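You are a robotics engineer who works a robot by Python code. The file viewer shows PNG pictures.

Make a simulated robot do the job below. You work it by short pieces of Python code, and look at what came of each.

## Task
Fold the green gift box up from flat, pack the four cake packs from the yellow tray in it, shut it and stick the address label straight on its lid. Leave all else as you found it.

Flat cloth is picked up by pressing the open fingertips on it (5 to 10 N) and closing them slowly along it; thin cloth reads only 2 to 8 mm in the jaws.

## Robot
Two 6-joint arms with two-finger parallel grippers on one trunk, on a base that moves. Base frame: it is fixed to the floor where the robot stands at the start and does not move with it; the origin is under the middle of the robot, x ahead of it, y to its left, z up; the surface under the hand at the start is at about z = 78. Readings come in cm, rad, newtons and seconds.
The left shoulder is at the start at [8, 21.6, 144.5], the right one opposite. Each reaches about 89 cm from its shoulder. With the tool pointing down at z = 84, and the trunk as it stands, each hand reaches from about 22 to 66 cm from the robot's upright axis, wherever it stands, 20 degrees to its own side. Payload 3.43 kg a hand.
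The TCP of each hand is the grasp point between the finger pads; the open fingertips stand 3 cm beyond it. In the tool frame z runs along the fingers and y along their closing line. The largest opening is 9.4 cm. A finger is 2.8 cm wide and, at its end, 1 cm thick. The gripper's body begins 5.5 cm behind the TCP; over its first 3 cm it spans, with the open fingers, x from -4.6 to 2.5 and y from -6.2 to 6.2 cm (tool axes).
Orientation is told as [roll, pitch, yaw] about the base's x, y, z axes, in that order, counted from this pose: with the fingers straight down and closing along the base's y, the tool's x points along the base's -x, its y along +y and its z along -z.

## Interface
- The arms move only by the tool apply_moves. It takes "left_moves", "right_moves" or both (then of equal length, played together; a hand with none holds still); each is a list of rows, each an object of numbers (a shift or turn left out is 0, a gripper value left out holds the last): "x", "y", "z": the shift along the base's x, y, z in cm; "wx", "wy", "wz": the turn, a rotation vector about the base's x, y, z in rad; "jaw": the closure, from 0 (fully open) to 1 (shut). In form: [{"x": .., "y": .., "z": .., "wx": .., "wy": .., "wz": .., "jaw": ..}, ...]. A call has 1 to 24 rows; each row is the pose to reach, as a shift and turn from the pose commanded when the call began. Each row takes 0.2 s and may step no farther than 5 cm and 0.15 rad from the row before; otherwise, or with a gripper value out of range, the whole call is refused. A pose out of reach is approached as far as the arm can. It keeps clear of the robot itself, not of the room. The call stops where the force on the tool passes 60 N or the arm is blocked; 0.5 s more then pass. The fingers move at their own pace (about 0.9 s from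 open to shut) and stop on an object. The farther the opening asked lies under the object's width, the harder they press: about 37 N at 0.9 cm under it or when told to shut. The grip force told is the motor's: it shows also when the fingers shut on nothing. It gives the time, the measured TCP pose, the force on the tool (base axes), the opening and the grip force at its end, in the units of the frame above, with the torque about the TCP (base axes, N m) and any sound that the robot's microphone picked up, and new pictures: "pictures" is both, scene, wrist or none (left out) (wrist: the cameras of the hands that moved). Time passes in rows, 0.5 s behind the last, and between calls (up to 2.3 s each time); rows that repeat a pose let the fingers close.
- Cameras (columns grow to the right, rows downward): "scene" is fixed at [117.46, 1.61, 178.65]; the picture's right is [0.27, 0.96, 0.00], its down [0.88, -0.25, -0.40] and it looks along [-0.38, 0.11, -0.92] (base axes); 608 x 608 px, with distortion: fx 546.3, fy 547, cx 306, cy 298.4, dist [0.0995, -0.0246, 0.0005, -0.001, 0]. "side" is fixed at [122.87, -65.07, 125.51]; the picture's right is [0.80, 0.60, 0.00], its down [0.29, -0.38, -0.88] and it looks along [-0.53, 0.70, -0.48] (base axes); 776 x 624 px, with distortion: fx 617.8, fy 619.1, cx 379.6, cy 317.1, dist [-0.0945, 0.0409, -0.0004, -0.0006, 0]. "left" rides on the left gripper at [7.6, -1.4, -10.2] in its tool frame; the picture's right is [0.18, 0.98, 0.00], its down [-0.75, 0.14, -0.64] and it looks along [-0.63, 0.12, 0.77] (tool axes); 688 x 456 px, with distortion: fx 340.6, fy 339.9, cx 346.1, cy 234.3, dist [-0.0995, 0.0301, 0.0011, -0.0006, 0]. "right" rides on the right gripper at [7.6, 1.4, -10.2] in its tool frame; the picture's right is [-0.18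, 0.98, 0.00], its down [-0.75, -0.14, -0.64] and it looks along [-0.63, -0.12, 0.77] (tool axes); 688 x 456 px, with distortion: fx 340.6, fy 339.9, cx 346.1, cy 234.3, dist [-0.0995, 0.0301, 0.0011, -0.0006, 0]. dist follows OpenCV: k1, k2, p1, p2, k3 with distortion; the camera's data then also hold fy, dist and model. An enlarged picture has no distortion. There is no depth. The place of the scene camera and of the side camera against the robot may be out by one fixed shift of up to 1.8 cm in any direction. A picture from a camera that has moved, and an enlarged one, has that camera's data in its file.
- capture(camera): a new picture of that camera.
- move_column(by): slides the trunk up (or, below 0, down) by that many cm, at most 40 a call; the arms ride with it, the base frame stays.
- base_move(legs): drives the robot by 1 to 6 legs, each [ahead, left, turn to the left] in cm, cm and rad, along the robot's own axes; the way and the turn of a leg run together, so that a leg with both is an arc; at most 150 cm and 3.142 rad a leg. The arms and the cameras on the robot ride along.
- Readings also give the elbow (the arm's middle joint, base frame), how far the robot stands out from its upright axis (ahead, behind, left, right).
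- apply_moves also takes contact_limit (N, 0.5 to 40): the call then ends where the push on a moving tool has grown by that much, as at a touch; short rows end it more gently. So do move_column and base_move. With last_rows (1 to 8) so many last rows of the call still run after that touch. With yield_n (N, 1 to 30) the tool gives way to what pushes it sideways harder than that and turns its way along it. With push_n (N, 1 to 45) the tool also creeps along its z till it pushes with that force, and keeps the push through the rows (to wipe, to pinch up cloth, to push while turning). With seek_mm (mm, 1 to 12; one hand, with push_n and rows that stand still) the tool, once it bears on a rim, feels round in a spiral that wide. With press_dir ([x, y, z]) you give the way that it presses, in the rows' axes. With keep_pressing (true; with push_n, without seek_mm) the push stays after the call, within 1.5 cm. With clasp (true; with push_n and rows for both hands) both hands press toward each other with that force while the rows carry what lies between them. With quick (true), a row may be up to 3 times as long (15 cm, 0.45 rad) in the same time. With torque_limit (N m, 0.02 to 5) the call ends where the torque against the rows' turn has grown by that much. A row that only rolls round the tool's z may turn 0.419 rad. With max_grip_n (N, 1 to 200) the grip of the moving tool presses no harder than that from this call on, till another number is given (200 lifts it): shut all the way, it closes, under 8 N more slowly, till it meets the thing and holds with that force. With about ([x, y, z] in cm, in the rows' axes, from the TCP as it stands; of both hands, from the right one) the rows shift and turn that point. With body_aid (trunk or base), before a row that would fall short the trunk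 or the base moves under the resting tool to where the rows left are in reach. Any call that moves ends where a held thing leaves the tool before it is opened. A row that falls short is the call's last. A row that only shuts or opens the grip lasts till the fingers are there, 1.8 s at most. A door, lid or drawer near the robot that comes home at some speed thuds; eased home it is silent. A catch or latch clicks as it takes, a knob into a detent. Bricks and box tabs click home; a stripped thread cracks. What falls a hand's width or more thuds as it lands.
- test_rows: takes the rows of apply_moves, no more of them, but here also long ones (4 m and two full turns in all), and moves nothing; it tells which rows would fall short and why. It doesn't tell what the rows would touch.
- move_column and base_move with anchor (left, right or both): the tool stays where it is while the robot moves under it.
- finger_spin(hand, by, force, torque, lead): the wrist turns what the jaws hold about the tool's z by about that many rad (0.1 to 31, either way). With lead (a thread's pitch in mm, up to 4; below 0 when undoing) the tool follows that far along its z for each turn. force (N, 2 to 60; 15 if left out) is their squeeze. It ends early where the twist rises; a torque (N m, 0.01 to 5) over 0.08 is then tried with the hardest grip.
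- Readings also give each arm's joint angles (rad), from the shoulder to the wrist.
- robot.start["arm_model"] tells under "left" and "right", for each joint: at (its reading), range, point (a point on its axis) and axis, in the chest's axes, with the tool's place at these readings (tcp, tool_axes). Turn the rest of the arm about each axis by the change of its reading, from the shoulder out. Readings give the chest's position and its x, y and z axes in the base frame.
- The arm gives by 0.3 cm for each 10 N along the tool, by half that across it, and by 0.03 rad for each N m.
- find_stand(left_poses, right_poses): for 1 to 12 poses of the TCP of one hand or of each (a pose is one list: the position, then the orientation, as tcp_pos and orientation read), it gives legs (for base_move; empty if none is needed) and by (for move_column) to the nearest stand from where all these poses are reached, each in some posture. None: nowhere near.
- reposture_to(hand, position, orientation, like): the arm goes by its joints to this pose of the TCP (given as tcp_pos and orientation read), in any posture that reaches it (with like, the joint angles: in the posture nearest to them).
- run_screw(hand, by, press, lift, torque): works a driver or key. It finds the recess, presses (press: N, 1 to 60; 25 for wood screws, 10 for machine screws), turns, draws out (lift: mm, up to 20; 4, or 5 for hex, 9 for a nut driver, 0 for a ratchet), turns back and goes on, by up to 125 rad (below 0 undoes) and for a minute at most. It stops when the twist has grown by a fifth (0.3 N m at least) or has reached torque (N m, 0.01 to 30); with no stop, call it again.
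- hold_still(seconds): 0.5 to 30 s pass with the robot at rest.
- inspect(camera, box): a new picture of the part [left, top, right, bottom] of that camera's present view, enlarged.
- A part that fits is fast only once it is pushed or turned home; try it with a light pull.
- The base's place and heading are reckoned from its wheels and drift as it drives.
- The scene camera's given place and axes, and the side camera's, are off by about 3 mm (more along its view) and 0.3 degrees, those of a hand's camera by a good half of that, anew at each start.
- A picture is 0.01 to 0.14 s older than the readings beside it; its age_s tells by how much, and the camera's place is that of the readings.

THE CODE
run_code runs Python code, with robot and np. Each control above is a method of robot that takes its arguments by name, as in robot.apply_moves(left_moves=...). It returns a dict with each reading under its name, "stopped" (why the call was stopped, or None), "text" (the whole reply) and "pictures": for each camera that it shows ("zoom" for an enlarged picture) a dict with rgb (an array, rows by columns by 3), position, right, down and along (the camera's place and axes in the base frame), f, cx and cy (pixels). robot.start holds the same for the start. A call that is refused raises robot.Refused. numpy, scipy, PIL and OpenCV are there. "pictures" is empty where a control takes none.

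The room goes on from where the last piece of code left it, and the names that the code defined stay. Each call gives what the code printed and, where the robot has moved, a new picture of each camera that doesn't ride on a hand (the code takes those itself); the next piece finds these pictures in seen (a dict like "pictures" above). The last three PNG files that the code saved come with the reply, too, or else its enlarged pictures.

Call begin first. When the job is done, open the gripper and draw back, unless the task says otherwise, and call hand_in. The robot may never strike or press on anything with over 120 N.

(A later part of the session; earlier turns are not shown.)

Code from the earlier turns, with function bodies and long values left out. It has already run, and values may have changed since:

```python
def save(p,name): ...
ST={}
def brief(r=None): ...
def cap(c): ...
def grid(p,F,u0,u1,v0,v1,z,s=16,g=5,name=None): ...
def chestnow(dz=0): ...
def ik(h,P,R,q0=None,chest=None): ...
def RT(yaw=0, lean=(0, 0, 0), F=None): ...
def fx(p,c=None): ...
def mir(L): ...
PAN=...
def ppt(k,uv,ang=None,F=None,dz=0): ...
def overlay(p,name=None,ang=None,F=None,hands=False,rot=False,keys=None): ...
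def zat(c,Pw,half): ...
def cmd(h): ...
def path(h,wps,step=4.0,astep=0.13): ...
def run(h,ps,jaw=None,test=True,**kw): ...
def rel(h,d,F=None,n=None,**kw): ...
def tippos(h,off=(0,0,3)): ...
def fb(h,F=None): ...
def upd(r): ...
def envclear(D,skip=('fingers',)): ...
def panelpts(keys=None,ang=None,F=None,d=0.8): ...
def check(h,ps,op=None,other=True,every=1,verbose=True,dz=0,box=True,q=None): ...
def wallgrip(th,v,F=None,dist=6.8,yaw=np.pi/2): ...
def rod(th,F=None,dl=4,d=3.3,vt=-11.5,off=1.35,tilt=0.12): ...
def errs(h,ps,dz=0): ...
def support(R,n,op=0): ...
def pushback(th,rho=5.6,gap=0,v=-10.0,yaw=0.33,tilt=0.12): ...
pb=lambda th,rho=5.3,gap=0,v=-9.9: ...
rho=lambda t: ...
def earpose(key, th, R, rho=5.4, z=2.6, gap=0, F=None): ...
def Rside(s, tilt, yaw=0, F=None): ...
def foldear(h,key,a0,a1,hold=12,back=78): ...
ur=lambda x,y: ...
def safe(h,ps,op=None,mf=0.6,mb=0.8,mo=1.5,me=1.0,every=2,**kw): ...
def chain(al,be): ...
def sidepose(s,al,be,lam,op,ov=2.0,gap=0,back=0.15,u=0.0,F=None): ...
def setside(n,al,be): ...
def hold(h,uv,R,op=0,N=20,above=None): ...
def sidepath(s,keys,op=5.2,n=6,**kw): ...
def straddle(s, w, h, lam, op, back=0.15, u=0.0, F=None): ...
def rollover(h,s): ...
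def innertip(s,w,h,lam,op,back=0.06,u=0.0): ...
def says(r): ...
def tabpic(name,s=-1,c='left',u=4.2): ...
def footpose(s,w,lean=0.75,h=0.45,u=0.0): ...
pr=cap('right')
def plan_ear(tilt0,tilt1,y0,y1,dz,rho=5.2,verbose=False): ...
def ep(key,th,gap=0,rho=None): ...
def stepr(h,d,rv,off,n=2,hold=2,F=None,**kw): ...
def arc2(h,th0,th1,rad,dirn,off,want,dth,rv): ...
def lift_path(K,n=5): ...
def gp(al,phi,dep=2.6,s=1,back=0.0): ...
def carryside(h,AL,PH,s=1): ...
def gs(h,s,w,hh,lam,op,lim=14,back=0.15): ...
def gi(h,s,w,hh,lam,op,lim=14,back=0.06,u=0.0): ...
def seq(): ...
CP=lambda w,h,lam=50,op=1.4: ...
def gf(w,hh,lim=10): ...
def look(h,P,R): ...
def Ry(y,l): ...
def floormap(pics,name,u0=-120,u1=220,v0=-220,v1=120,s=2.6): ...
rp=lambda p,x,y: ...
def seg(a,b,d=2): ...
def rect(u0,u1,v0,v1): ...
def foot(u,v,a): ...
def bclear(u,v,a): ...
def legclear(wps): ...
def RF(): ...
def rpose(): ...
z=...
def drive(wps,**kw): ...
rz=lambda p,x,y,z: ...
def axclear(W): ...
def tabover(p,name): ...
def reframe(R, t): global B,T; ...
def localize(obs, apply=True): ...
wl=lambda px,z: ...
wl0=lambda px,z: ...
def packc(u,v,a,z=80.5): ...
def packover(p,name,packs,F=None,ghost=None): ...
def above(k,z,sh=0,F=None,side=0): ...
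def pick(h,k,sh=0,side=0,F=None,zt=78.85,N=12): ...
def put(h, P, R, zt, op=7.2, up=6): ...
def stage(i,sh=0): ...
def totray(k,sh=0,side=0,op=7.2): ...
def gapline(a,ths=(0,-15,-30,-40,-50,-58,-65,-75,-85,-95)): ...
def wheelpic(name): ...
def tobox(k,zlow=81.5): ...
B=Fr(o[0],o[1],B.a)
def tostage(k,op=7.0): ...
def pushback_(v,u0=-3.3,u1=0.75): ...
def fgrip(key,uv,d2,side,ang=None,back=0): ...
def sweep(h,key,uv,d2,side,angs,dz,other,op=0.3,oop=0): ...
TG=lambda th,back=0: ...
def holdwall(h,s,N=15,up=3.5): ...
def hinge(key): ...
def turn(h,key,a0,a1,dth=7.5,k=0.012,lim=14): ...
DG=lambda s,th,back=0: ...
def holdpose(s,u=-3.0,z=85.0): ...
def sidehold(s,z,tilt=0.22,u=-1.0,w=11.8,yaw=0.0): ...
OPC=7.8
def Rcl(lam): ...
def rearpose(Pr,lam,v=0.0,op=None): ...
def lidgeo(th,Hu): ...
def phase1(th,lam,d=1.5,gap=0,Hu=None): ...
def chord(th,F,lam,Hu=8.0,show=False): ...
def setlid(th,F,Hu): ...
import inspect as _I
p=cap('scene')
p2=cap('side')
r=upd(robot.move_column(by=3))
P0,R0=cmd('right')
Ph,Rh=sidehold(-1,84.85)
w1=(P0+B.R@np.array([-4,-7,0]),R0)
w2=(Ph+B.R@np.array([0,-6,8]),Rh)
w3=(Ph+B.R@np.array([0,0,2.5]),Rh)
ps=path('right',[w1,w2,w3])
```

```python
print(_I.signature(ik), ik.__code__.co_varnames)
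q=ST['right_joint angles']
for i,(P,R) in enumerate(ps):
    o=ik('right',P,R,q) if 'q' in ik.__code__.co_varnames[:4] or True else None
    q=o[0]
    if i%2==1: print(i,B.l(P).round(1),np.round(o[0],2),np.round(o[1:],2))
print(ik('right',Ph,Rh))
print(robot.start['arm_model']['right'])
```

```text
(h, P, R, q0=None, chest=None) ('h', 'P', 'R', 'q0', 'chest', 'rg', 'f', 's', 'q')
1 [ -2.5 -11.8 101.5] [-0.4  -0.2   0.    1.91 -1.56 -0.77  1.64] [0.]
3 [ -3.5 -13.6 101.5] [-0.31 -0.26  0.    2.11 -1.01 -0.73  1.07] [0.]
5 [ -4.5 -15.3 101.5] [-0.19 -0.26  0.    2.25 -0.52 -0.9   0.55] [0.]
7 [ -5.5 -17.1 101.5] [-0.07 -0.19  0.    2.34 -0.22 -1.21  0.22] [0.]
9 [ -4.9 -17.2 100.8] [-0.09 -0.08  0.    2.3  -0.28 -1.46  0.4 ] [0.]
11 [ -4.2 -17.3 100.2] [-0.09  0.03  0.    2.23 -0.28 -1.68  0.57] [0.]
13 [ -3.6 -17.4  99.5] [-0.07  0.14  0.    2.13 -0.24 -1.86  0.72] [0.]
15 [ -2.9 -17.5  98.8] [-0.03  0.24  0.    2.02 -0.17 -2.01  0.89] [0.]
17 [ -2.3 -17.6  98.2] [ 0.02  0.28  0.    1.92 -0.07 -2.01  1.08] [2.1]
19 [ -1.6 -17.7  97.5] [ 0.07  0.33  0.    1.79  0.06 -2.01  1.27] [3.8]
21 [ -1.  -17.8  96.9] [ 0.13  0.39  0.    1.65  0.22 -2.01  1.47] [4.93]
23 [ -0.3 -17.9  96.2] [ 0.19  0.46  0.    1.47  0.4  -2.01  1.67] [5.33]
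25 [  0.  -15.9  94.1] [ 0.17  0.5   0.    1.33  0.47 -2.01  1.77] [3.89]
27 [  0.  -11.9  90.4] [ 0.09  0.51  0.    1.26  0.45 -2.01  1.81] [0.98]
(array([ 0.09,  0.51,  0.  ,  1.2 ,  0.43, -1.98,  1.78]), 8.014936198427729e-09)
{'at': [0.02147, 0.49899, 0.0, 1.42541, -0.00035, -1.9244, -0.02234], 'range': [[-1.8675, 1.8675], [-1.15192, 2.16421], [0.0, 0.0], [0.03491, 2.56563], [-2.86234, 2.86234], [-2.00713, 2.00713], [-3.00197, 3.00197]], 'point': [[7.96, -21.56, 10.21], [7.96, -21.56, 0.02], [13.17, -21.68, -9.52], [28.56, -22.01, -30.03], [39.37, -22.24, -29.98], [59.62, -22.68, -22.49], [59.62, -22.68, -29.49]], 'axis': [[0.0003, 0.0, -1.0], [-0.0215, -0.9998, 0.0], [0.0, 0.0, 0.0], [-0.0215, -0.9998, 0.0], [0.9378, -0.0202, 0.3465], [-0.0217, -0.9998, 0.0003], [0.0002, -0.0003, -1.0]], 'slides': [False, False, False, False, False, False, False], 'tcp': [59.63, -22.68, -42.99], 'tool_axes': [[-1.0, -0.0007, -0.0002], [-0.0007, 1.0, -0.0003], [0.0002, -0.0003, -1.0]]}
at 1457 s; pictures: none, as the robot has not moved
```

```python
for yaw in (0,0.15,-0.15):
    Ph,Rh=sidehold(-1,84.85,yaw=yaw)
    print('yaw',yaw,(B.R.T@Rh[:,2]).round(2),ik('right',Ph,Rh))
    w1=(P0+B.R@np.array([-3,-9,-1]),R0)
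    w1b=(B.w([-4,-23,90]),R0)
    w2=(Ph+B.R@np.array([0,-6,1.5]),Rh)
    w3=(Ph+B.R@np.array([0,0,1.2]),Rh)
    ps=path('right',[w1,w1b,w2,w3])
    check('right',ps,op=0)
```

```text
yaw 0 [-0.27  0.39 -0.88] (array([ 0.09,  0.51,  0.  ,  1.2 ,  0.43, -1.98,  1.78]), 8.014936198427729e-09)
right n=30 ik 1.16 | other (10.6, 'body', 'body', 0) | env (8.7, 'cam', 'table', 10) | box (0.1, 'cam', 'tuck', 29) | fingers (1.0, 'f', 'outR', 29) | q [ 0.09  0.51  0.    1.23  0.44 -2.01  1.79]
yaw 0.15 [-0.33  0.35 -0.88] (array([ 0.07,  0.54,  0.  ,  1.13,  0.39, -2.01,  1.64]), 0.00799435377348695)
right n=29 ik 1.77 | other (10.6, 'body', 'body', 0) | env (8.7, 'cam', 'table', 10) | box (0.2, 'cam', 'tuck', 28) | fingers (1.0, 'f', 'outR', 28) | q [ 0.07  0.55  0.    1.15  0.4  -2.01  1.65]
yaw -0.15 [-0.21  0.43 -0.88] (array([ 0.11,  0.47,  0.  ,  1.26,  0.46, -1.95,  1.92]), 1.4426934311236476e-11)
right n=31 ik 0.43 | other (10.6, 'body', 'body', 0) | env (8.7, 'cam', 'table', 10) | box (0.2, 'cam', 'tuck', 30) | fingers (1.1, 'f', 'topR', 30) | q [ 0.11  0.47  0.    1.3   0.47 -1.98  1.94]
at 1457 s; pictures: none, as the robot has not moved
```

```python
import types
users=[n for n,f in list(globals().items()) if isinstance(f,types.FunctionType) and ('R0' in f.__code__.co_names or 'P0' in f.__code__.co_names)]
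print(users)
R0=np.diag([-1.,1,-1])
print(sidehold(-1,84.85))
# globals read by helper functions
gl=set()
def names(c):
    s=set(c.co_names)
    for k in c.co_consts:
        if hasattr(k,'co_code'): s|=names(k)
    return s
for n,f in list(globals().items()):
    if isinstance(f,types.FunctionType) and f.__globals__ is globals():
        import dis
        def gn(c):
            s={i.argval for i in dis.get_instructions(c) if i.opname=='LOAD_GLOBAL'}
            for k in c.co_consts:
                if hasattr(k,'co_code'): s|=gn(k)
            return s
        gl|=gn(f.__code__)
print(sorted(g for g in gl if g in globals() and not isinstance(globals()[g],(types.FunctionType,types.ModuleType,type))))
```

```text
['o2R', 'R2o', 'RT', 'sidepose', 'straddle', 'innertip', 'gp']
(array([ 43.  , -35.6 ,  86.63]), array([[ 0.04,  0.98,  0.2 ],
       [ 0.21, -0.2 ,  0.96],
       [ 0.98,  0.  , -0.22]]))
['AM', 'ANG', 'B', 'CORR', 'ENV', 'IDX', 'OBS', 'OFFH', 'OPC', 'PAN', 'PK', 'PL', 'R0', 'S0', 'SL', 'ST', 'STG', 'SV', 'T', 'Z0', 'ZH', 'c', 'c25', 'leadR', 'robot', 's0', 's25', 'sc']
at 1457 s; pictures: none, as the robot has not moved
```

```python
Pc,Rc=cmd('right')
Ph,Rh=sidehold(-1,84.85)
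w1=(Pc+B.R@np.array([-3,-8,0]),Rc)
w2=(Ph+B.R@np.array([0,-6,8]),Rh)
w3=(Ph+B.R@np.array([0,0,2.0]),Rh)
ps=path('right',[w1,w2,w3])
check('right',ps,op=3.4)
print(ik('right',Ph,Rh))
```

```text
right n=26 ik 0.72 | other (15.0, 'body', 'body', 0) | env (8.8, 'body', 'table', 25) | box (9.0, 'body', 'dustR', 25) | fingers (2.2, 'f', 'topR', 25) | q [ 0.4   0.45  0.    0.88  1.27 -1.84  1.25]
(array([ 0.4 ,  0.49,  0.  ,  0.75,  1.24, -1.81,  1.16]), 5.412614019783e-14)
at 1457 s; pictures: none, as the robot has not moved
```

```python
w1=(Pc+B.R@np.array([-3,-9,-2]),Rc)
w2=(Ph+B.R@np.array([0,-5,4]),Rh)
ps=path('right',[w1,w2,w3])
o=check('right',ps,op=3.4)
if o[0]<0.15:
    r=safe('right',ps,op=0)
    brief()
    print(B.l(tippos('right')))
    overlay(cap('right')['right'] if isinstance(cap('right'),dict) and 'right' in cap('right') else cap('right'),'r.png',hands=True)
```

```text
right n=25 ik 0.0 | other (15.4, 'body', 'body', 0) | env (8.8, 'body', 'table', 24) | box (9.0, 'body', 'dustR', 24) | fingers (2.2, 'f', 'topR', 24) | q [ 0.4   0.45  0.    0.88  1.27 -1.84  1.25]
right n=25 ik 0.0 | other (15.4, 'body', 'body', 0) | env (8.8, 'body', 'table', 24) | box (9.0, 'body', 'dustR', 24) | fingers (2.1, 'f', 'outR', 24) | q [ 0.4   0.45  0.    0.88  1.27 -1.84  1.25]
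t=1463.2 stop=None
 left: p=[45.81, -9.59, 97.19] o=[-0.352, -0.19, -0.17] F=[0.0, -1.1, 0.4] M=[0.0, -0.03, 0.0] open=0.01 g=28.9
 right: p=[43.04, -35.6, 88.6] o=[-0.01, 1.355, -1.788] F=[-0.1, -0.3, -0.8] M=[-0.02, 0.0, -0.04] open=0.01 g=9.6
[ -0.95 -11.54  87.96]
Traceback (most recent call last):
  File "code205", line 9, in <module>
    overlay(cap('right')['right'] if isinstance(cap('right'),dict) and 'right' in cap('right') else cap('right'),'r.png',hands=True)
    ~~~~~~~^^^^^^^^^^^^^^^^^^^^^^^^^^^^^^^^^^^^^^^^^^^^^^^^^^^^^^^^^^^^^^^^^^^^^^^^^^^^^^^^^^^^^^^^^^^^^^^^^^^^^^^^^^^^^^^^^^^^^^^^^
  File "code15", line 49, in overlay
    im=np.ascontiguousarray(np.asarray(p['rgb']).astype(np.uint8)).copy()
                                       ~^^^^^^^
IndexError: only integers, slices (`:`), ellipsis (`...`), numpy.newaxis (`None`) and integer or boolean arrays are valid indices
at 1463 s; pictures: scene, side
```

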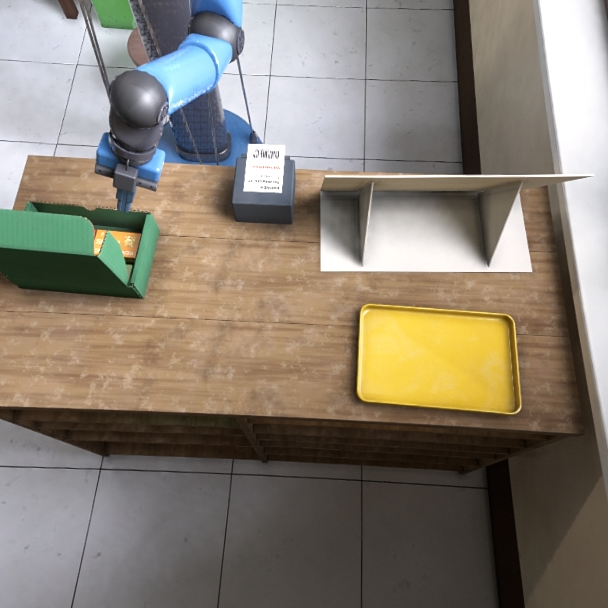

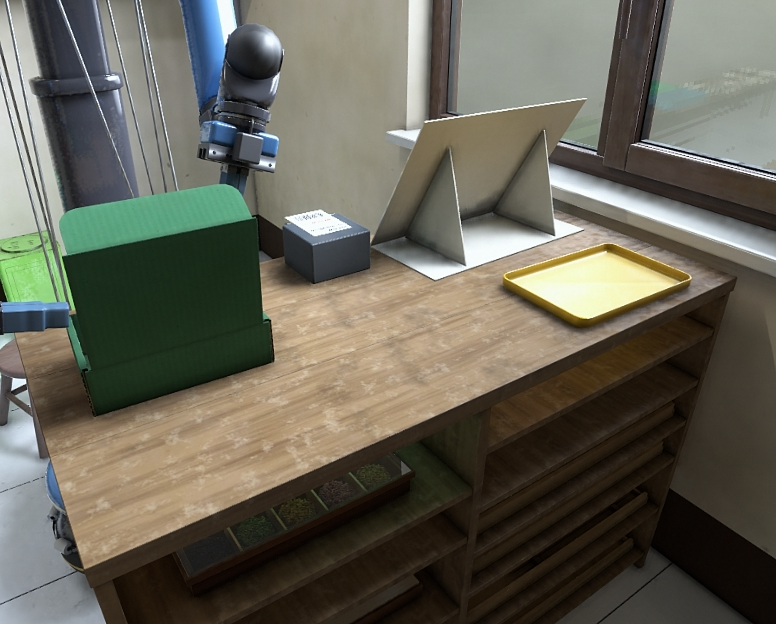

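```python
pr=cap('right'); overlay(pr,'r.png',hands=True); save(pr,'r0.png')
z=zat('side',B.w([-1,-12,85]),8); overlay(z,'z.png',hands=True)
```

```text
Traceback (most recent call last):
  File "code206", line 1, in <module>
    pr=cap('right'); overlay(pr,'r.png',hands=True); save(pr,'r0.png')
                     ~~~~~~~^^^^^^^^^^^^^^^^^^^^^^^
  File "code15", line 58, in overlay
    for k in (keys or PAN): line(ppt(k,PAN[k][3],ang,F),(255,0,0))
                            ~~~~^^^^^^^^^^^^^^^^^^^^^^^^^^^^^^^^^^
  File "code15", line 53, in line
    c=(Q-p['position'])@Rc(p).T
                        ~~^^^
TypeError: 'numpy.ndarray' object is not callable
at 1463 s; pictures: none, as the robot has not moved
```

```python
def Rc(p): return np.array([p['right'],p['down'],p['along']],float)
called=set()
for n_,f_ in list(globals().items()):
    if isinstance(f_,types.FunctionType) and f_.__globals__ is globals(): called|=gn(f_.__code__)
import builtins
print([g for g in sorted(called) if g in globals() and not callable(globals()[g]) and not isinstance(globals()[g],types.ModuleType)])
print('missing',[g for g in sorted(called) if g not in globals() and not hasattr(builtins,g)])
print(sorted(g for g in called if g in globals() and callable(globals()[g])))
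BK={g:globals()[g] for g in called if g in globals()}
pr=cap('right'); overlay(pr,'r.png',hands=True); save(pr,'r0.png')
zz=zat('side',B.w([-1,-12,85]),8); overlay(zz,'z.png',hands=True)
```

```text
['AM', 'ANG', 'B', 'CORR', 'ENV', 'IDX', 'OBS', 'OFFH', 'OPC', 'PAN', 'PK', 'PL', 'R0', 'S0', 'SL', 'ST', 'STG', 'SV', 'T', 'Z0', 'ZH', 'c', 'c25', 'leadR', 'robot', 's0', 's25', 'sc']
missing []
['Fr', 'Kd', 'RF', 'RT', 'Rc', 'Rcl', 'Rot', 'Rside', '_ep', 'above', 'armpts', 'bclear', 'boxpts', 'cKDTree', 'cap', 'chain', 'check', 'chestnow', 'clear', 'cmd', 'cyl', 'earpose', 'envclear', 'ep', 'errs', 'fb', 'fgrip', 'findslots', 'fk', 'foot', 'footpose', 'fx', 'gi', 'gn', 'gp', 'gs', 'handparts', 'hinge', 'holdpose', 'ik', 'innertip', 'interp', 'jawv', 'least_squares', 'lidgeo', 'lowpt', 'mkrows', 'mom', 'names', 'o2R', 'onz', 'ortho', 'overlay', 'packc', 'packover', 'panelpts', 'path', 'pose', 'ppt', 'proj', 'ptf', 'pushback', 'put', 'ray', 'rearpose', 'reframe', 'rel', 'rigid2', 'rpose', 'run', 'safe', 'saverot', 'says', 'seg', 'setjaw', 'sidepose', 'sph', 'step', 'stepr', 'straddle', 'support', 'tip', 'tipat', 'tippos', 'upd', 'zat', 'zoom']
at 1463 s; pictures: r.png, r0.png, z.png
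```

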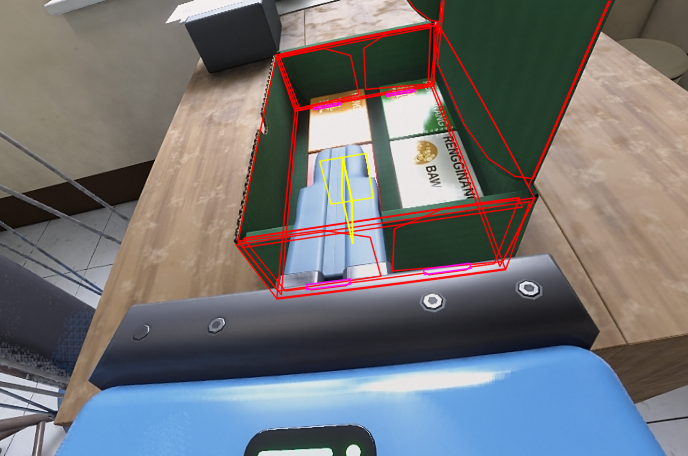

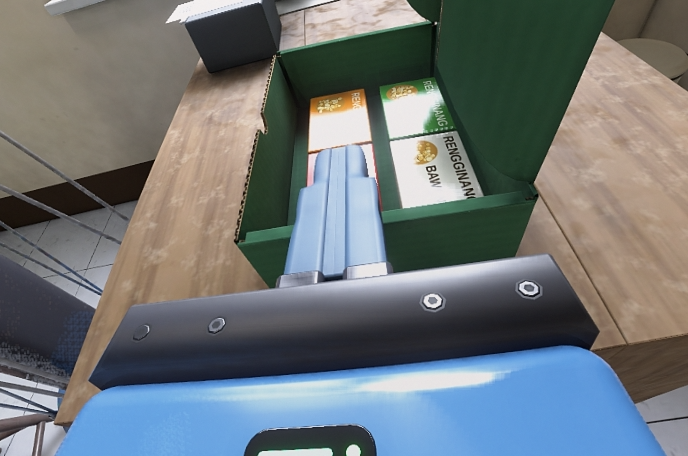

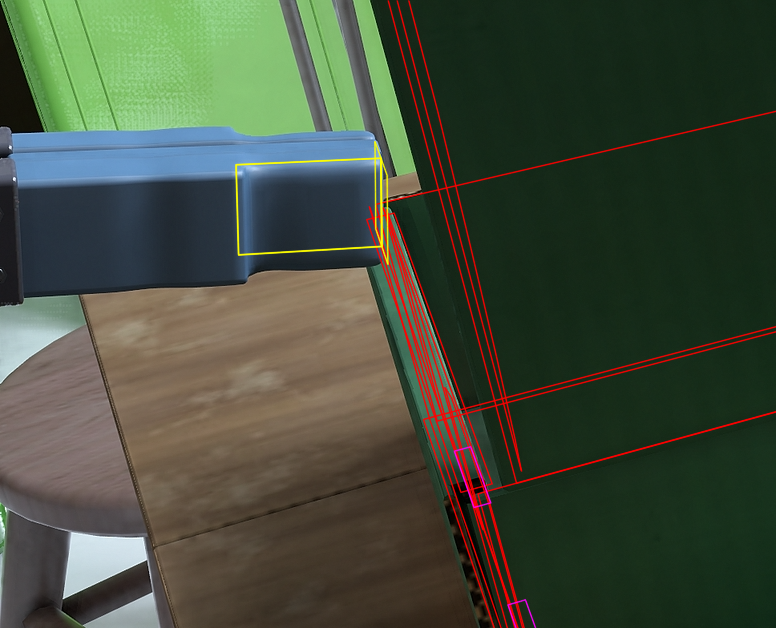

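```python
print([B.l(x).round(2) for x in ppt('topR',PAN['topR'][3])])
grid(pr,B,-10,10,-16,14,84.8,30,1,'g.png')
```

```text
[array([ -7.4 , -11.8 ,  84.55]), array([ -7.4 , -11.15,  84.55]), array([  7.4 , -11.15,  84.55]), array([  7.4 , -11.8 ,  84.55])]
at 1463 s; pictures: g.png
```

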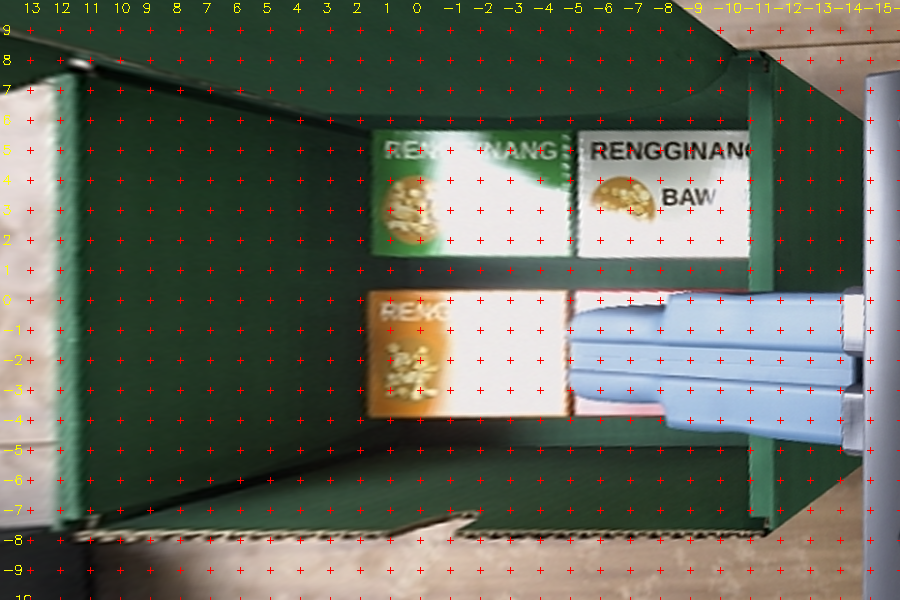

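```python
Ph,Rh=sidehold(-1,84.85,tilt=0.09,w=11.4)
print(ik('right',Ph,Rh))
ps=path('right',[(Ph+np.array([0,0,0.8]),Rh)],step=1.5)
o=check('right',ps,op=0)
if o[0]<0.15 and o[2][0]>1.5:
    run('right',ps)
    r=rel('right',(0,0,-1.6),n=8,contact_limit=3)
    print(r['stopped'],B.l(tippos('right')),fb('right'))
    pr=cap('right'); overlay(pr,'r.png',hands=True)
    zz=zat('side',B.w([-1,-12,85]),6); save(zz,'z.png')
```

```text
(array([ 0.4 ,  0.62,  0.  ,  0.4 ,  1.31, -1.81,  0.97]), 1.82667033522904e-11)
right n=2 ik 0.0 | other (21.8, 'fingers', 'fingers', 0) | env (6.3, 'body', 'table', 1) | box (8.2, 'body', 'topR', 1) | fingers (1.0, 'f', 'inR', 1) | q [ 0.4   0.57  0.    0.53  1.33 -1.83  1.05]
Traceback (most recent call last):
  File "code209", line 7, in <module>
    r=rel('right',(0,0,-1.6),n=8,contact_limit=3)
  File "code16", line 38, in rel
    return run(h,interp(P,R,P+d,R,n=n),**kw)
  File "code16", line 31, in run
    if 'every row is in reach' not in t: raise RuntimeError(t)
                                         ^^^^^^^^^^^^^^^^^^^^^
RuntimeError: right hand would fall short: row 8 (row 8: the arm is stretched; short by 0.4 cm and 0.0 rad; the last pose is in reach with the trunk moved by -10.0 cm; with body_aid the robot looks for a place from which the rows are in reach)
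at 1464 s; pictures: scene, side
```

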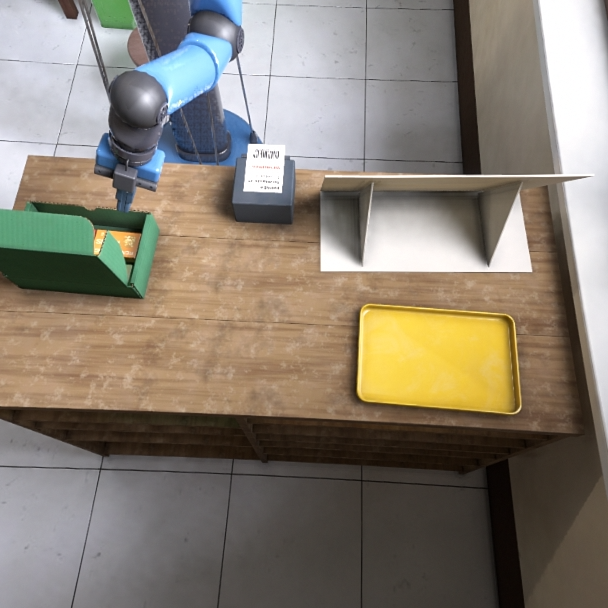

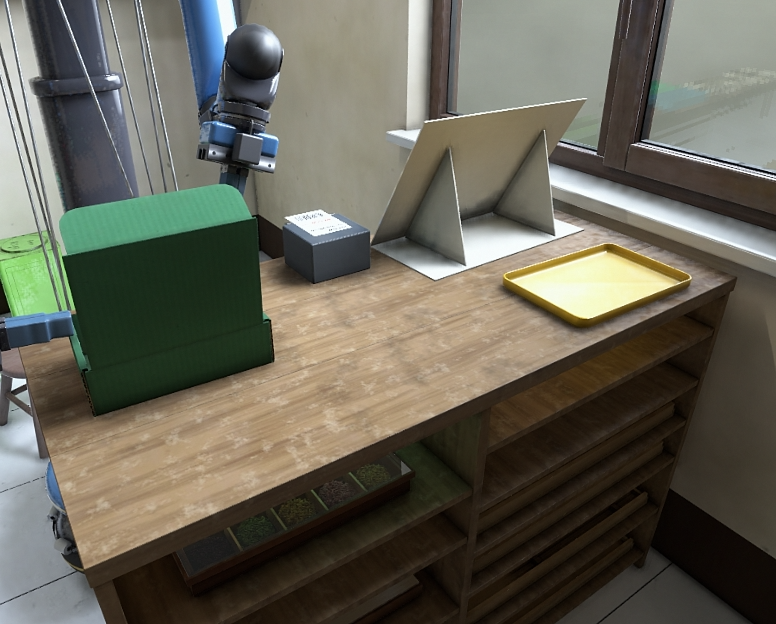

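```python
for u_ in (-1,-2.5):
  for tl in (0.09,0.15):
    for yaw in (0,0.12,-0.12):
        Ph,Rh=sidehold(-1,84.85-0.8,tilt=tl,w=11.45,u=u_,yaw=yaw)
        q_,e_=ik('right',Ph,Rh)
        print(u_,tl,yaw,(B.R.T@Rh[:,2]).round(2),q_.round(2),round(e_,2))
```

```text
-1 0.09 0 [-0.    1.   -0.09] [ 0.41  0.69  0.    0.22  1.28 -1.77  0.86] 0.33
-1 0.09 0.12 [-0.12  0.99 -0.09] [ 0.39  0.72  0.    0.22  1.21 -1.81  0.86] 1.65
-1 0.09 -0.12 [ 0.12  0.99 -0.09] [ 0.42  0.47  0.    0.63  1.38 -1.75  1.07] 0.0
-1 0.15 0 [ 0.    0.99 -0.15] [ 0.4   0.59  0.    0.47  1.27 -1.79  1.  ] 0.0
-1 0.15 0.12 [-0.12  0.98 -0.15] [ 0.38  0.73  0.    0.22  1.18 -1.8   0.86] 0.93
-1 0.15 -0.12 [ 0.12  0.98 -0.15] [ 0.42  0.43  0.    0.76  1.34 -1.73  1.15] 0.0
-2.5 0.09 0 [-0.    1.   -0.09] [ 0.42  0.56  0.    0.47  1.3  -1.83  0.98] 0.0
-2.5 0.09 0.12 [-0.12  0.99 -0.09] [ 0.4   0.71  0.    0.22  1.21 -1.84  0.85] 0.92
-2.5 0.09 -0.12 [ 0.12  0.99 -0.09] [ 0.43  0.4   0.    0.75  1.38 -1.77  1.12] 0.0
-2.5 0.15 0 [ 0.    0.99 -0.15] [ 0.41  0.49  0.    0.65  1.28 -1.82  1.08] 0.0
-2.5 0.15 0.12 [-0.12  0.98 -0.15] [ 0.39  0.72  0.    0.22  1.17 -1.83  0.85] 0.19
-2.5 0.15 -0.12 [ 0.12  0.98 -0.15] [ 0.43  0.37  0.    0.85  1.34 -1.75  1.18] 0.0
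at 1464 s; pictures: none, as the robot has not moved
```

```python
Ph,Rh=sidehold(-1,84.85,tilt=0.11,w=11.5,u=-2,yaw=-0.1)
ps=path('right',[(Ph+np.array([0,0,0.8]),Rh)],step=1.0)
o=check('right',ps,op=0)
run('right',ps)
r=rel('right',(0,0,-1.6),n=8,contact_limit=3)
print(r['stopped'],B.l(tippos('right')),fb('right'))
pr=cap('right'); overlay(pr,'r.png',hands=True)
zz=zat('side',B.w([-1,-12,85]),6); save(zz,'z.png')
```

```text
right n=2 ik 0.0 | other (21.8, 'fingers', 'fingers', 0) | env (6.3, 'body', 'table', 0) | box (7.8, 'body', 'topR', 1) | fingers (1.0, 'f', 'inR', 0) | q [ 0.43  0.39  0.    0.84  1.37 -1.78  1.19]
stopped in row 6 (right hand): the force on the tool changed by as much as was asked; the commanded pose now lies on the row's line, as far along as the tool got [ -1.96 -11.36  86.18] [-0.26  0.76  1.1 ]
at 1467 s; pictures: scene, side, r.png, z.png
```

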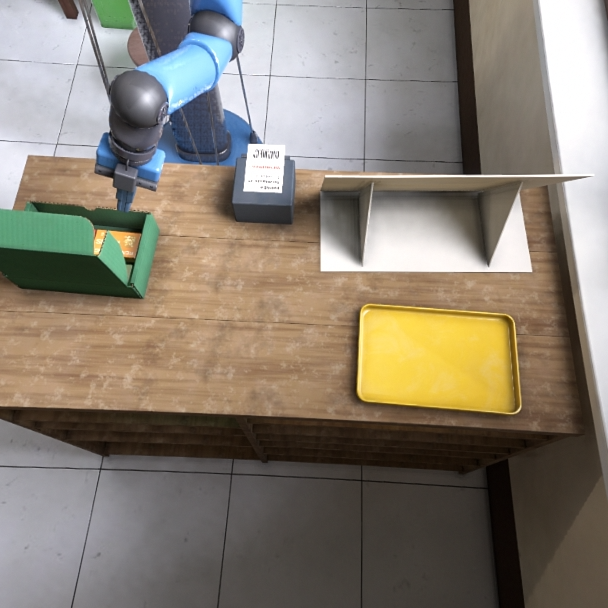

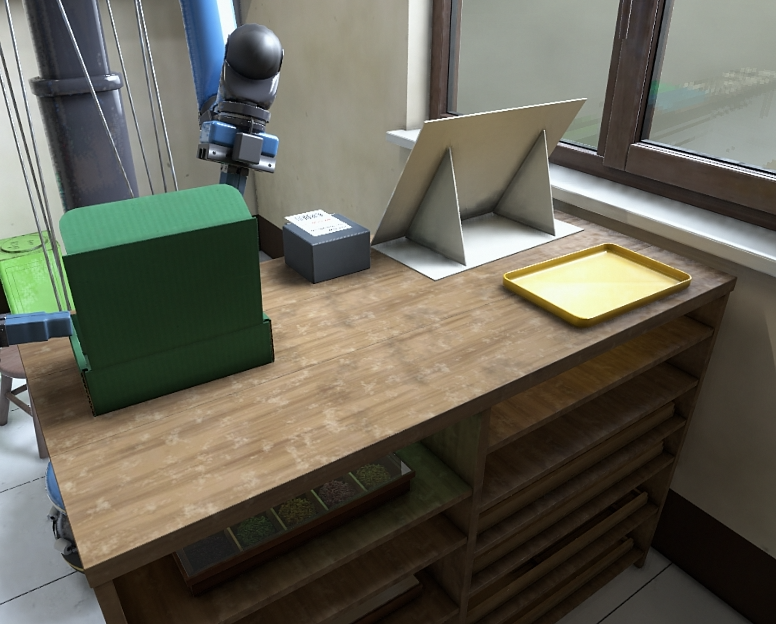

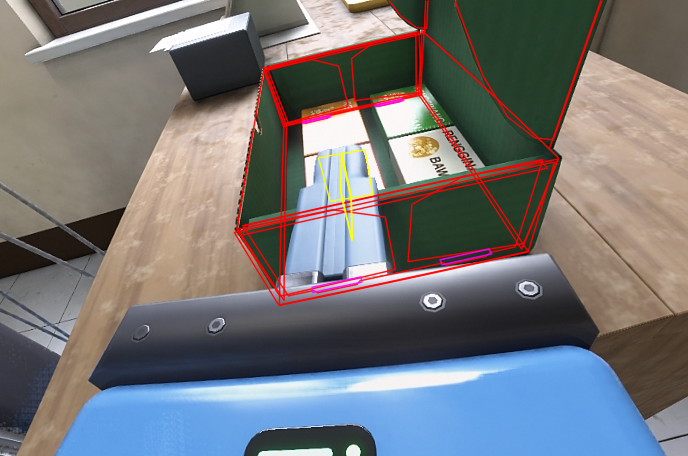

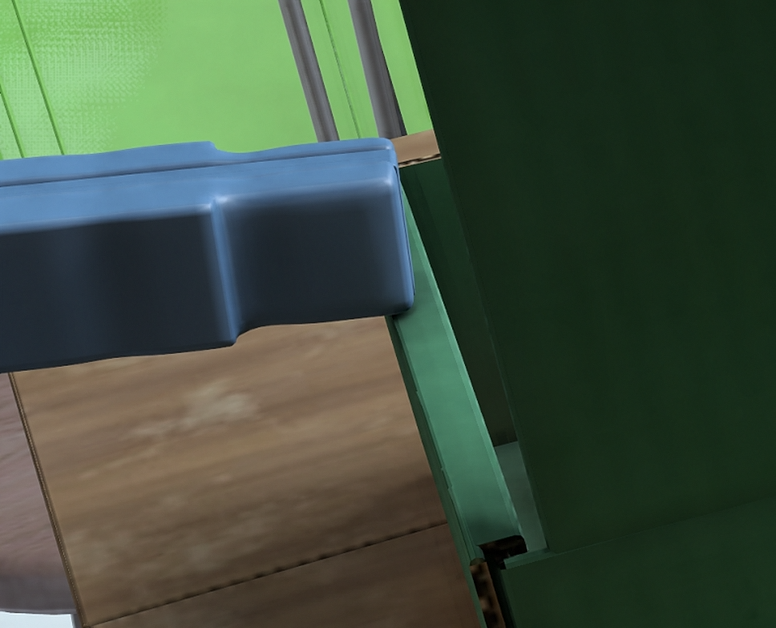

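```python
rel('right',(0,0,0.25),n=1)
rel('right',(0,0.15,0),F=B,n=1)
r=upd(robot.apply_moves(right_moves=[dict(z=-0.2)]+[dict(z=-0.2)]*7,push_n=16,press_dir=[0,0,-1],keep_pressing=True))
print(r['stopped'],B.l(tippos('right')),fb('right'),ST['right_joint angles'])
zz=zat('side',B.w([-1,-12,85]),6); save(zz,'z.png')
```

```text
None [ -2.06 -11.28  86.04] [ 0.79  0.3  15.63] [0.428, 0.417, 0.0, 0.757, 1.379, -1.778, 1.134]
at 1470 s; pictures: scene, side, z.png
```

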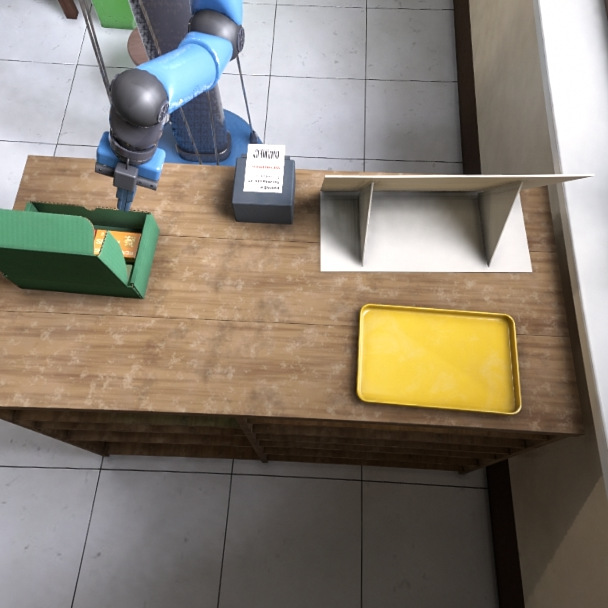

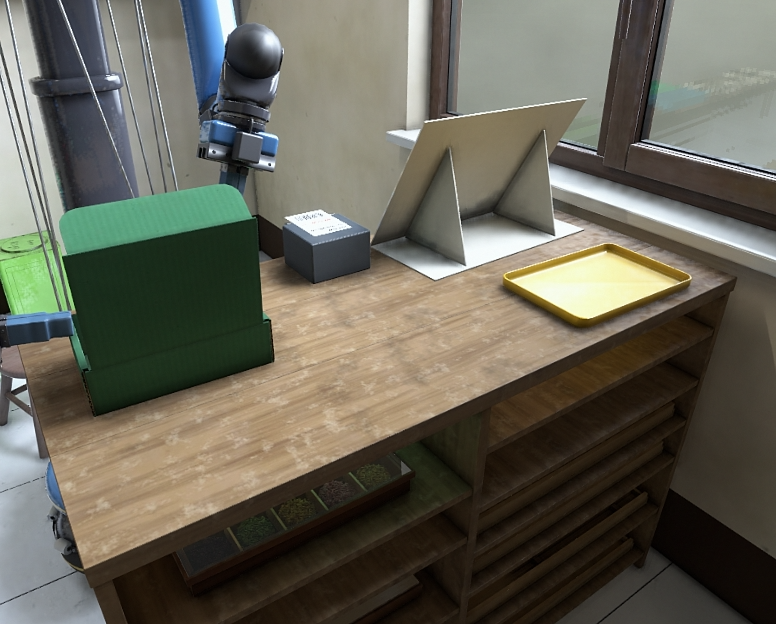

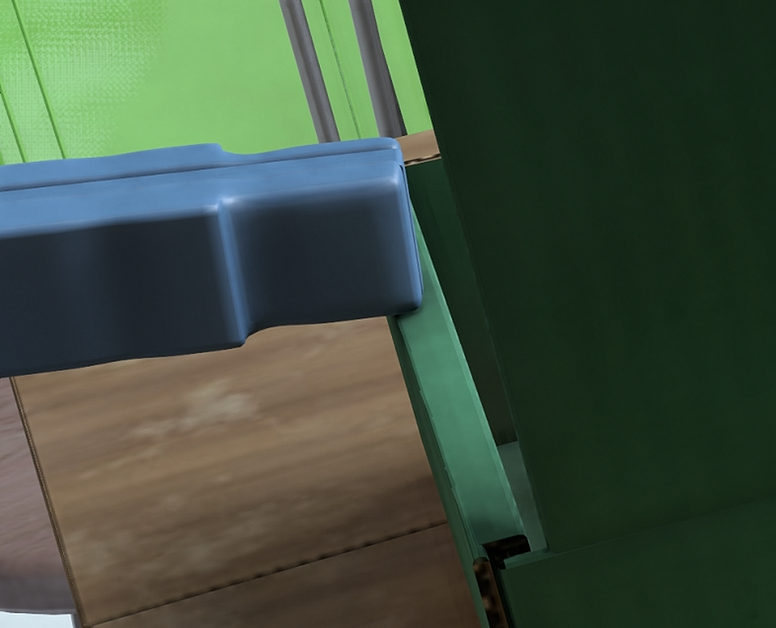

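```python
Pa,Ra=cmd('left')
P1,R1=phase1(95,20,gap=1.0)
print(B.l(P1),ik('left',P1,R1))
up1=P1-R1[:,2]*5.5
print(B.l(up1),ik('left',up1,R1))
wA=(B.w([-3,14,106]),RT(-0.6,(0.35,0,0),B))
ps=path('left',[(Pa+B.R@np.array([0,3,4]),Ra),wA,(up1+B.R@np.array([-2,6,1]),R1),(up1,R1),(P1,R1)])
check('left',ps,op=OPC,every=1)
```

```text
[  6.42   0.   100.13] (array([-0.53,  0.66,  0.  ,  1.35, -0.16, -1.7 , -1.14]), 7.584642915929724e-10)
[  4.54  -0.   105.3 ] (array([-0.54,  0.67,  0.  ,  1.5 , -0.17, -1.86, -1.16]), 9.997385945992183e-10)
left n=22 ik 7.36 | other (13.7, 'fingers', 'fingers', 21) | env (10.3, 'elbow', 'printer', 0) | box (2.5, 'body', 'tuck', 21) | fingers (1.1, 'f', 'tuck', 21) | q [-0.53  0.66  0.    1.35 -0.16 -1.7  -1.14]
at 1470 s; pictures: none, as the robot has not moved
```

```python
def trace(h,ps,ev=2):
    q_=ST[h+'_joint angles']
    for i,(P_,R_) in enumerate(ps):
        q_,e_=ik(h,P_,R_,q_)
        if i%ev==ev-1 or e_>0.1: print(i,B.l(P_).round(1),(B.R.T@R_[:,2]).round(2),q_.round(2),round(e_,2))
wA=(B.w([-3,17,100]),RT(-0.3,(0.6,0,0),B))
print((B.R.T@wA[1][:,2]).round(2),(B.R.T@R1[:,2]).round(2),(B.R.T@Ra[:,2]).round(2))
trace('left',ps)
```

```text
[ 0.    0.56 -0.83] [ 0.34  0.   -0.94] [ 0.19 -0.34 -0.92]
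1 [ -3.7  14.7 101.2] [ 0.19 -0.34 -0.92] [-0.14  0.34  0.    1.92  0.36 -2.    0.28] 0.0
2 [ -3.6  14.6 101.8] [ 0.15 -0.26 -0.95] [-0.17  0.35  0.    1.91  0.29 -2.01  0.2 ] 1.4
3 [ -3.5  14.5 102.4] [ 0.11 -0.18 -0.98] [-0.21  0.37  0.    1.9   0.2  -2.01  0.12] 2.75
4 [ -3.4  14.4 103. ] [ 0.07 -0.1  -0.99] [-0.24  0.38  0.    1.88  0.11 -2.01  0.03] 3.99
5 [ -3.3  14.3 103.6] [ 0.05 -0.01 -1.  ] [-0.28  0.39  0.    1.87  0.   -2.01 -0.07] 5.07
6 [ -3.3  14.3 104.2] [ 0.02  0.08 -1.  ] [-0.33  0.41  0.    1.85 -0.11 -2.01 -0.18] 5.97
7 [ -3.2  14.2 104.8] [ 0.01  0.17 -0.99] [-0.37  0.42  0.    1.82 -0.24 -2.01 -0.29] 6.67
8 [ -3.1  14.1 105.4] [ 0.    0.26 -0.97] [-0.41  0.44  0.    1.79 -0.37 -2.01 -0.4 ] 7.14
9 [ -3.  14. 106.] [-0.    0.34 -0.94] [-0.45  0.46  0.    1.76 -0.5  -2.01 -0.52] 7.36
10 [ -2.3  13.  106. ] [ 0.06  0.32 -0.95] [-0.46  0.47  0.    1.75 -0.47 -2.01 -0.61] 6.24
11 [ -1.6  12.  106.1] [ 0.12  0.29 -0.95] [-0.47  0.49  0.    1.75 -0.44 -2.01 -0.7 ] 5.13
12 [ -0.9  11.  106.1] [ 0.17  0.26 -0.95] [-0.47  0.51  0.    1.75 -0.4  -2.01 -0.79] 4.05
13 [ -0.2  10.  106.1] [ 0.21  0.22 -0.95] [-0.47  0.52  0.    1.74 -0.36 -2.01 -0.88] 3.0
14 [  0.5   9.  106.2] [ 0.26  0.17 -0.95] [-0.47  0.54  0.    1.74 -0.31 -2.01 -0.97] 1.98
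15 [  1.2   8.  106.2] [ 0.29  0.12 -0.95] [-0.47  0.56  0.    1.73 -0.26 -2.01 -1.06] 1.0
17 [  2.5   6.  106.3] [ 0.34  0.   -0.94] [-0.46  0.58  0.    1.71 -0.14 -1.96 -1.25] 0.0
19 [  4.5  -0.  105.3] [ 0.34  0.   -0.94] [-0.54  0.67  0.    1.5  -0.17 -1.86 -1.16] 0.0
21 [  6.4   0.  100.1] [ 0.34  0.   -0.94] [-0.53  0.66  0.    1.35 -0.16 -1.7  -1.14] 0.0
at 1470 s; pictures: none, as the robot has not moved
```

```python
wA=(B.w([-1,17,103]),RT(-0.6,(0,-0.55,0),B))
wB=(B.w([2,12,107]),RT(-np.pi/2,(0,-0.45,0),B))
print((B.R.T@wA[1][:,2]).round(2))
ps=path('left',[(Pa+B.R@np.array([0,3,2]),Ra),wA,wB,(up1+np.array([0,0,0.7]),R1)])
o=check('left',ps,op=OPC,every=1)
if o[0]<0.15:
    safe('left',ps,op=OPC)
    brief()
    pl=cap('left'); overlay(pl,'l.png',hands=True)
    zz=zat('side',B.w([6,0,101]),14); overlay(zz,'z.png',hands=True)
```

```text
[ 0.52  0.   -0.85]
left n=20 ik 0.0 | other (17.6, 'fingers', 'fingers', 19) | env (10.2, 'elbow', 'printer', 0) | box (8.6, 'body', 'tuck', 19) | fingers (2.8, 'f', 'tuck', 19) | q [-0.54  0.68  0.    1.51 -0.17 -1.88 -1.16]
left n=20 ik 0.0 | other (17.6, 'fingers', 'fingers', 19) | env (10.2, 'elbow', 'printer', 0) | box (8.6, 'body', 'tuck', 19) | fingers (2.8, 'f', 'tuck', 19) | q [-0.54  0.68  0.    1.51 -0.17 -1.88 -1.16]
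t=1475.1 stop=None
 left: p=[51.47, -22.57, 105.99] o=[0.35, -0.003, -1.774] F=[-0.2, 0.5, 0.5] M=[0.0, -0.02, 0.01] open=7.85 g=0.1
 right: p=[41.71, -35.1, 86.32] o=[0.087, 1.479, -1.791] F=[0.1, -0.2, 15.1] M=[0.38, -0.15, -0.02] open=0.01 g=9.1
at 1475 s; pictures: scene, side, l.png, z.png
```

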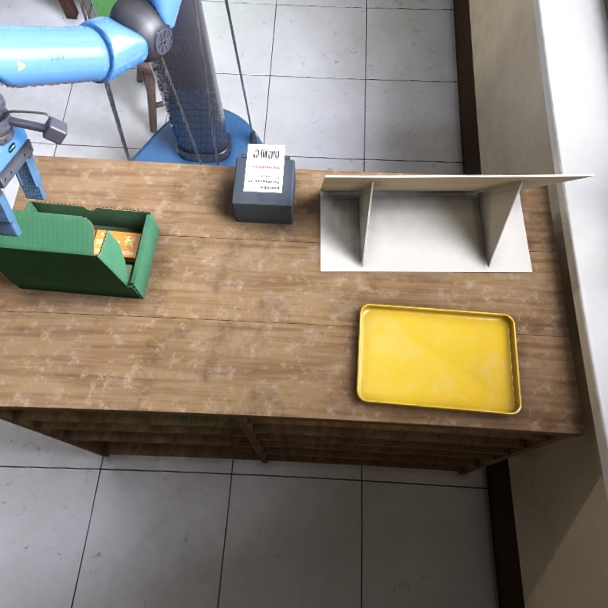

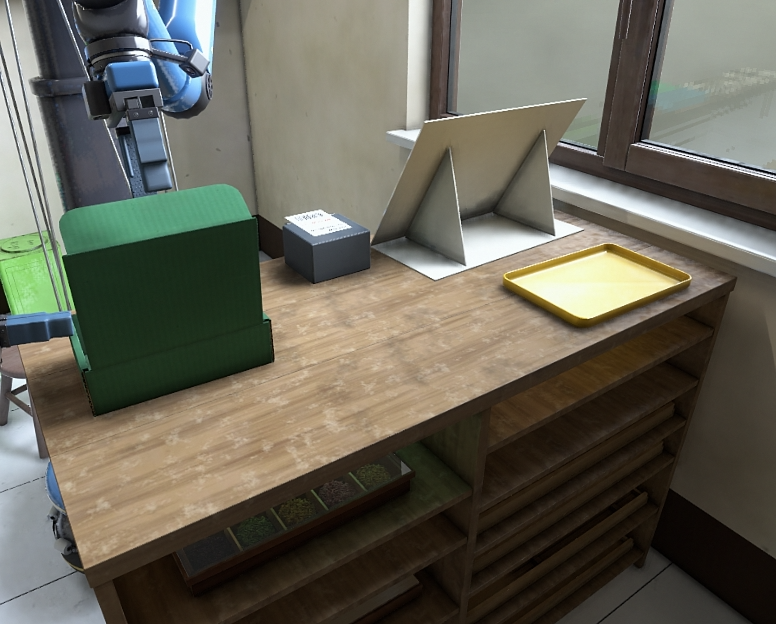

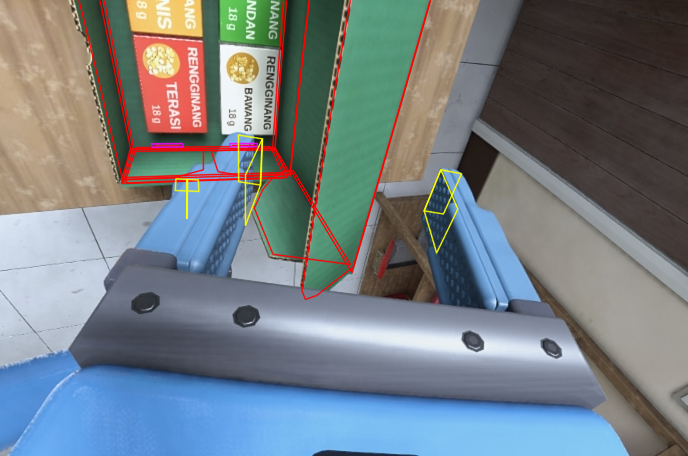

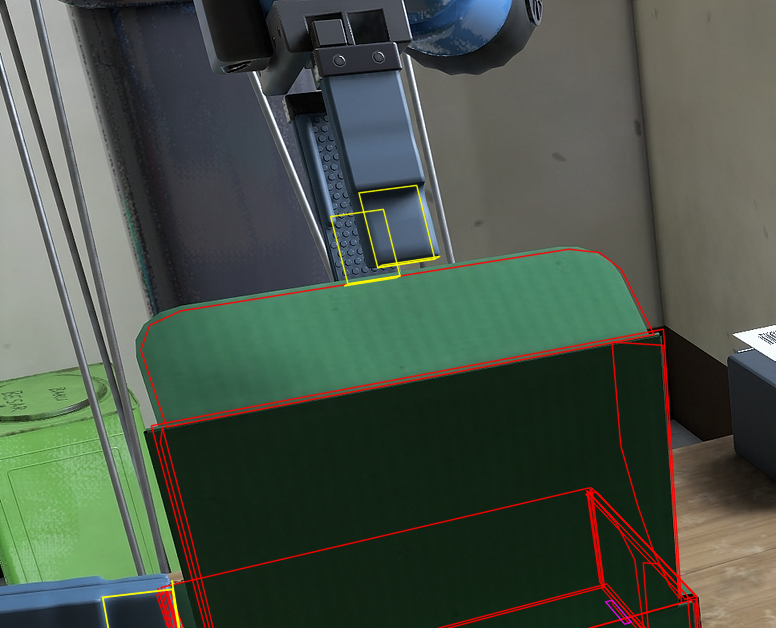

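```python
ps=path('left',[(P1,R1)],step=1.5)
r=run('left',ps,contact_limit=5)
print(r['stopped'],fb('left'))
def lamof(th): return float(np.interp(th,[32,55,75,95],[8,16,18,20]))
if not r['stopped']:
    ps=[phase1(95,20,gap=0.3)]+[phase1(t_,lamof(t_)) for t_ in np.arange(92,71,-4.)]
    r=run('left',ps+ps[-1:]*2)
    print(r['stopped'],fb('left'),fb('right'),says(r))
    setlid(72,62,7.8)
    pl=cap('left'); overlay(pl,'l.png',hands=True)
    pr=cap('right'); overlay(pr,'r.png',hands=True)
    zz=zat('side',B.w([3,0,92]),17); overlay(zz,'z.png',hands=True)
```

```text
None [-0.37 -0.18  1.  ]
None [ 1.06 -0.37  0.8 ] [ 0.95  0.72 15.29] []
at 1480 s; pictures: scene, side, l.png, r.png, z.png
```

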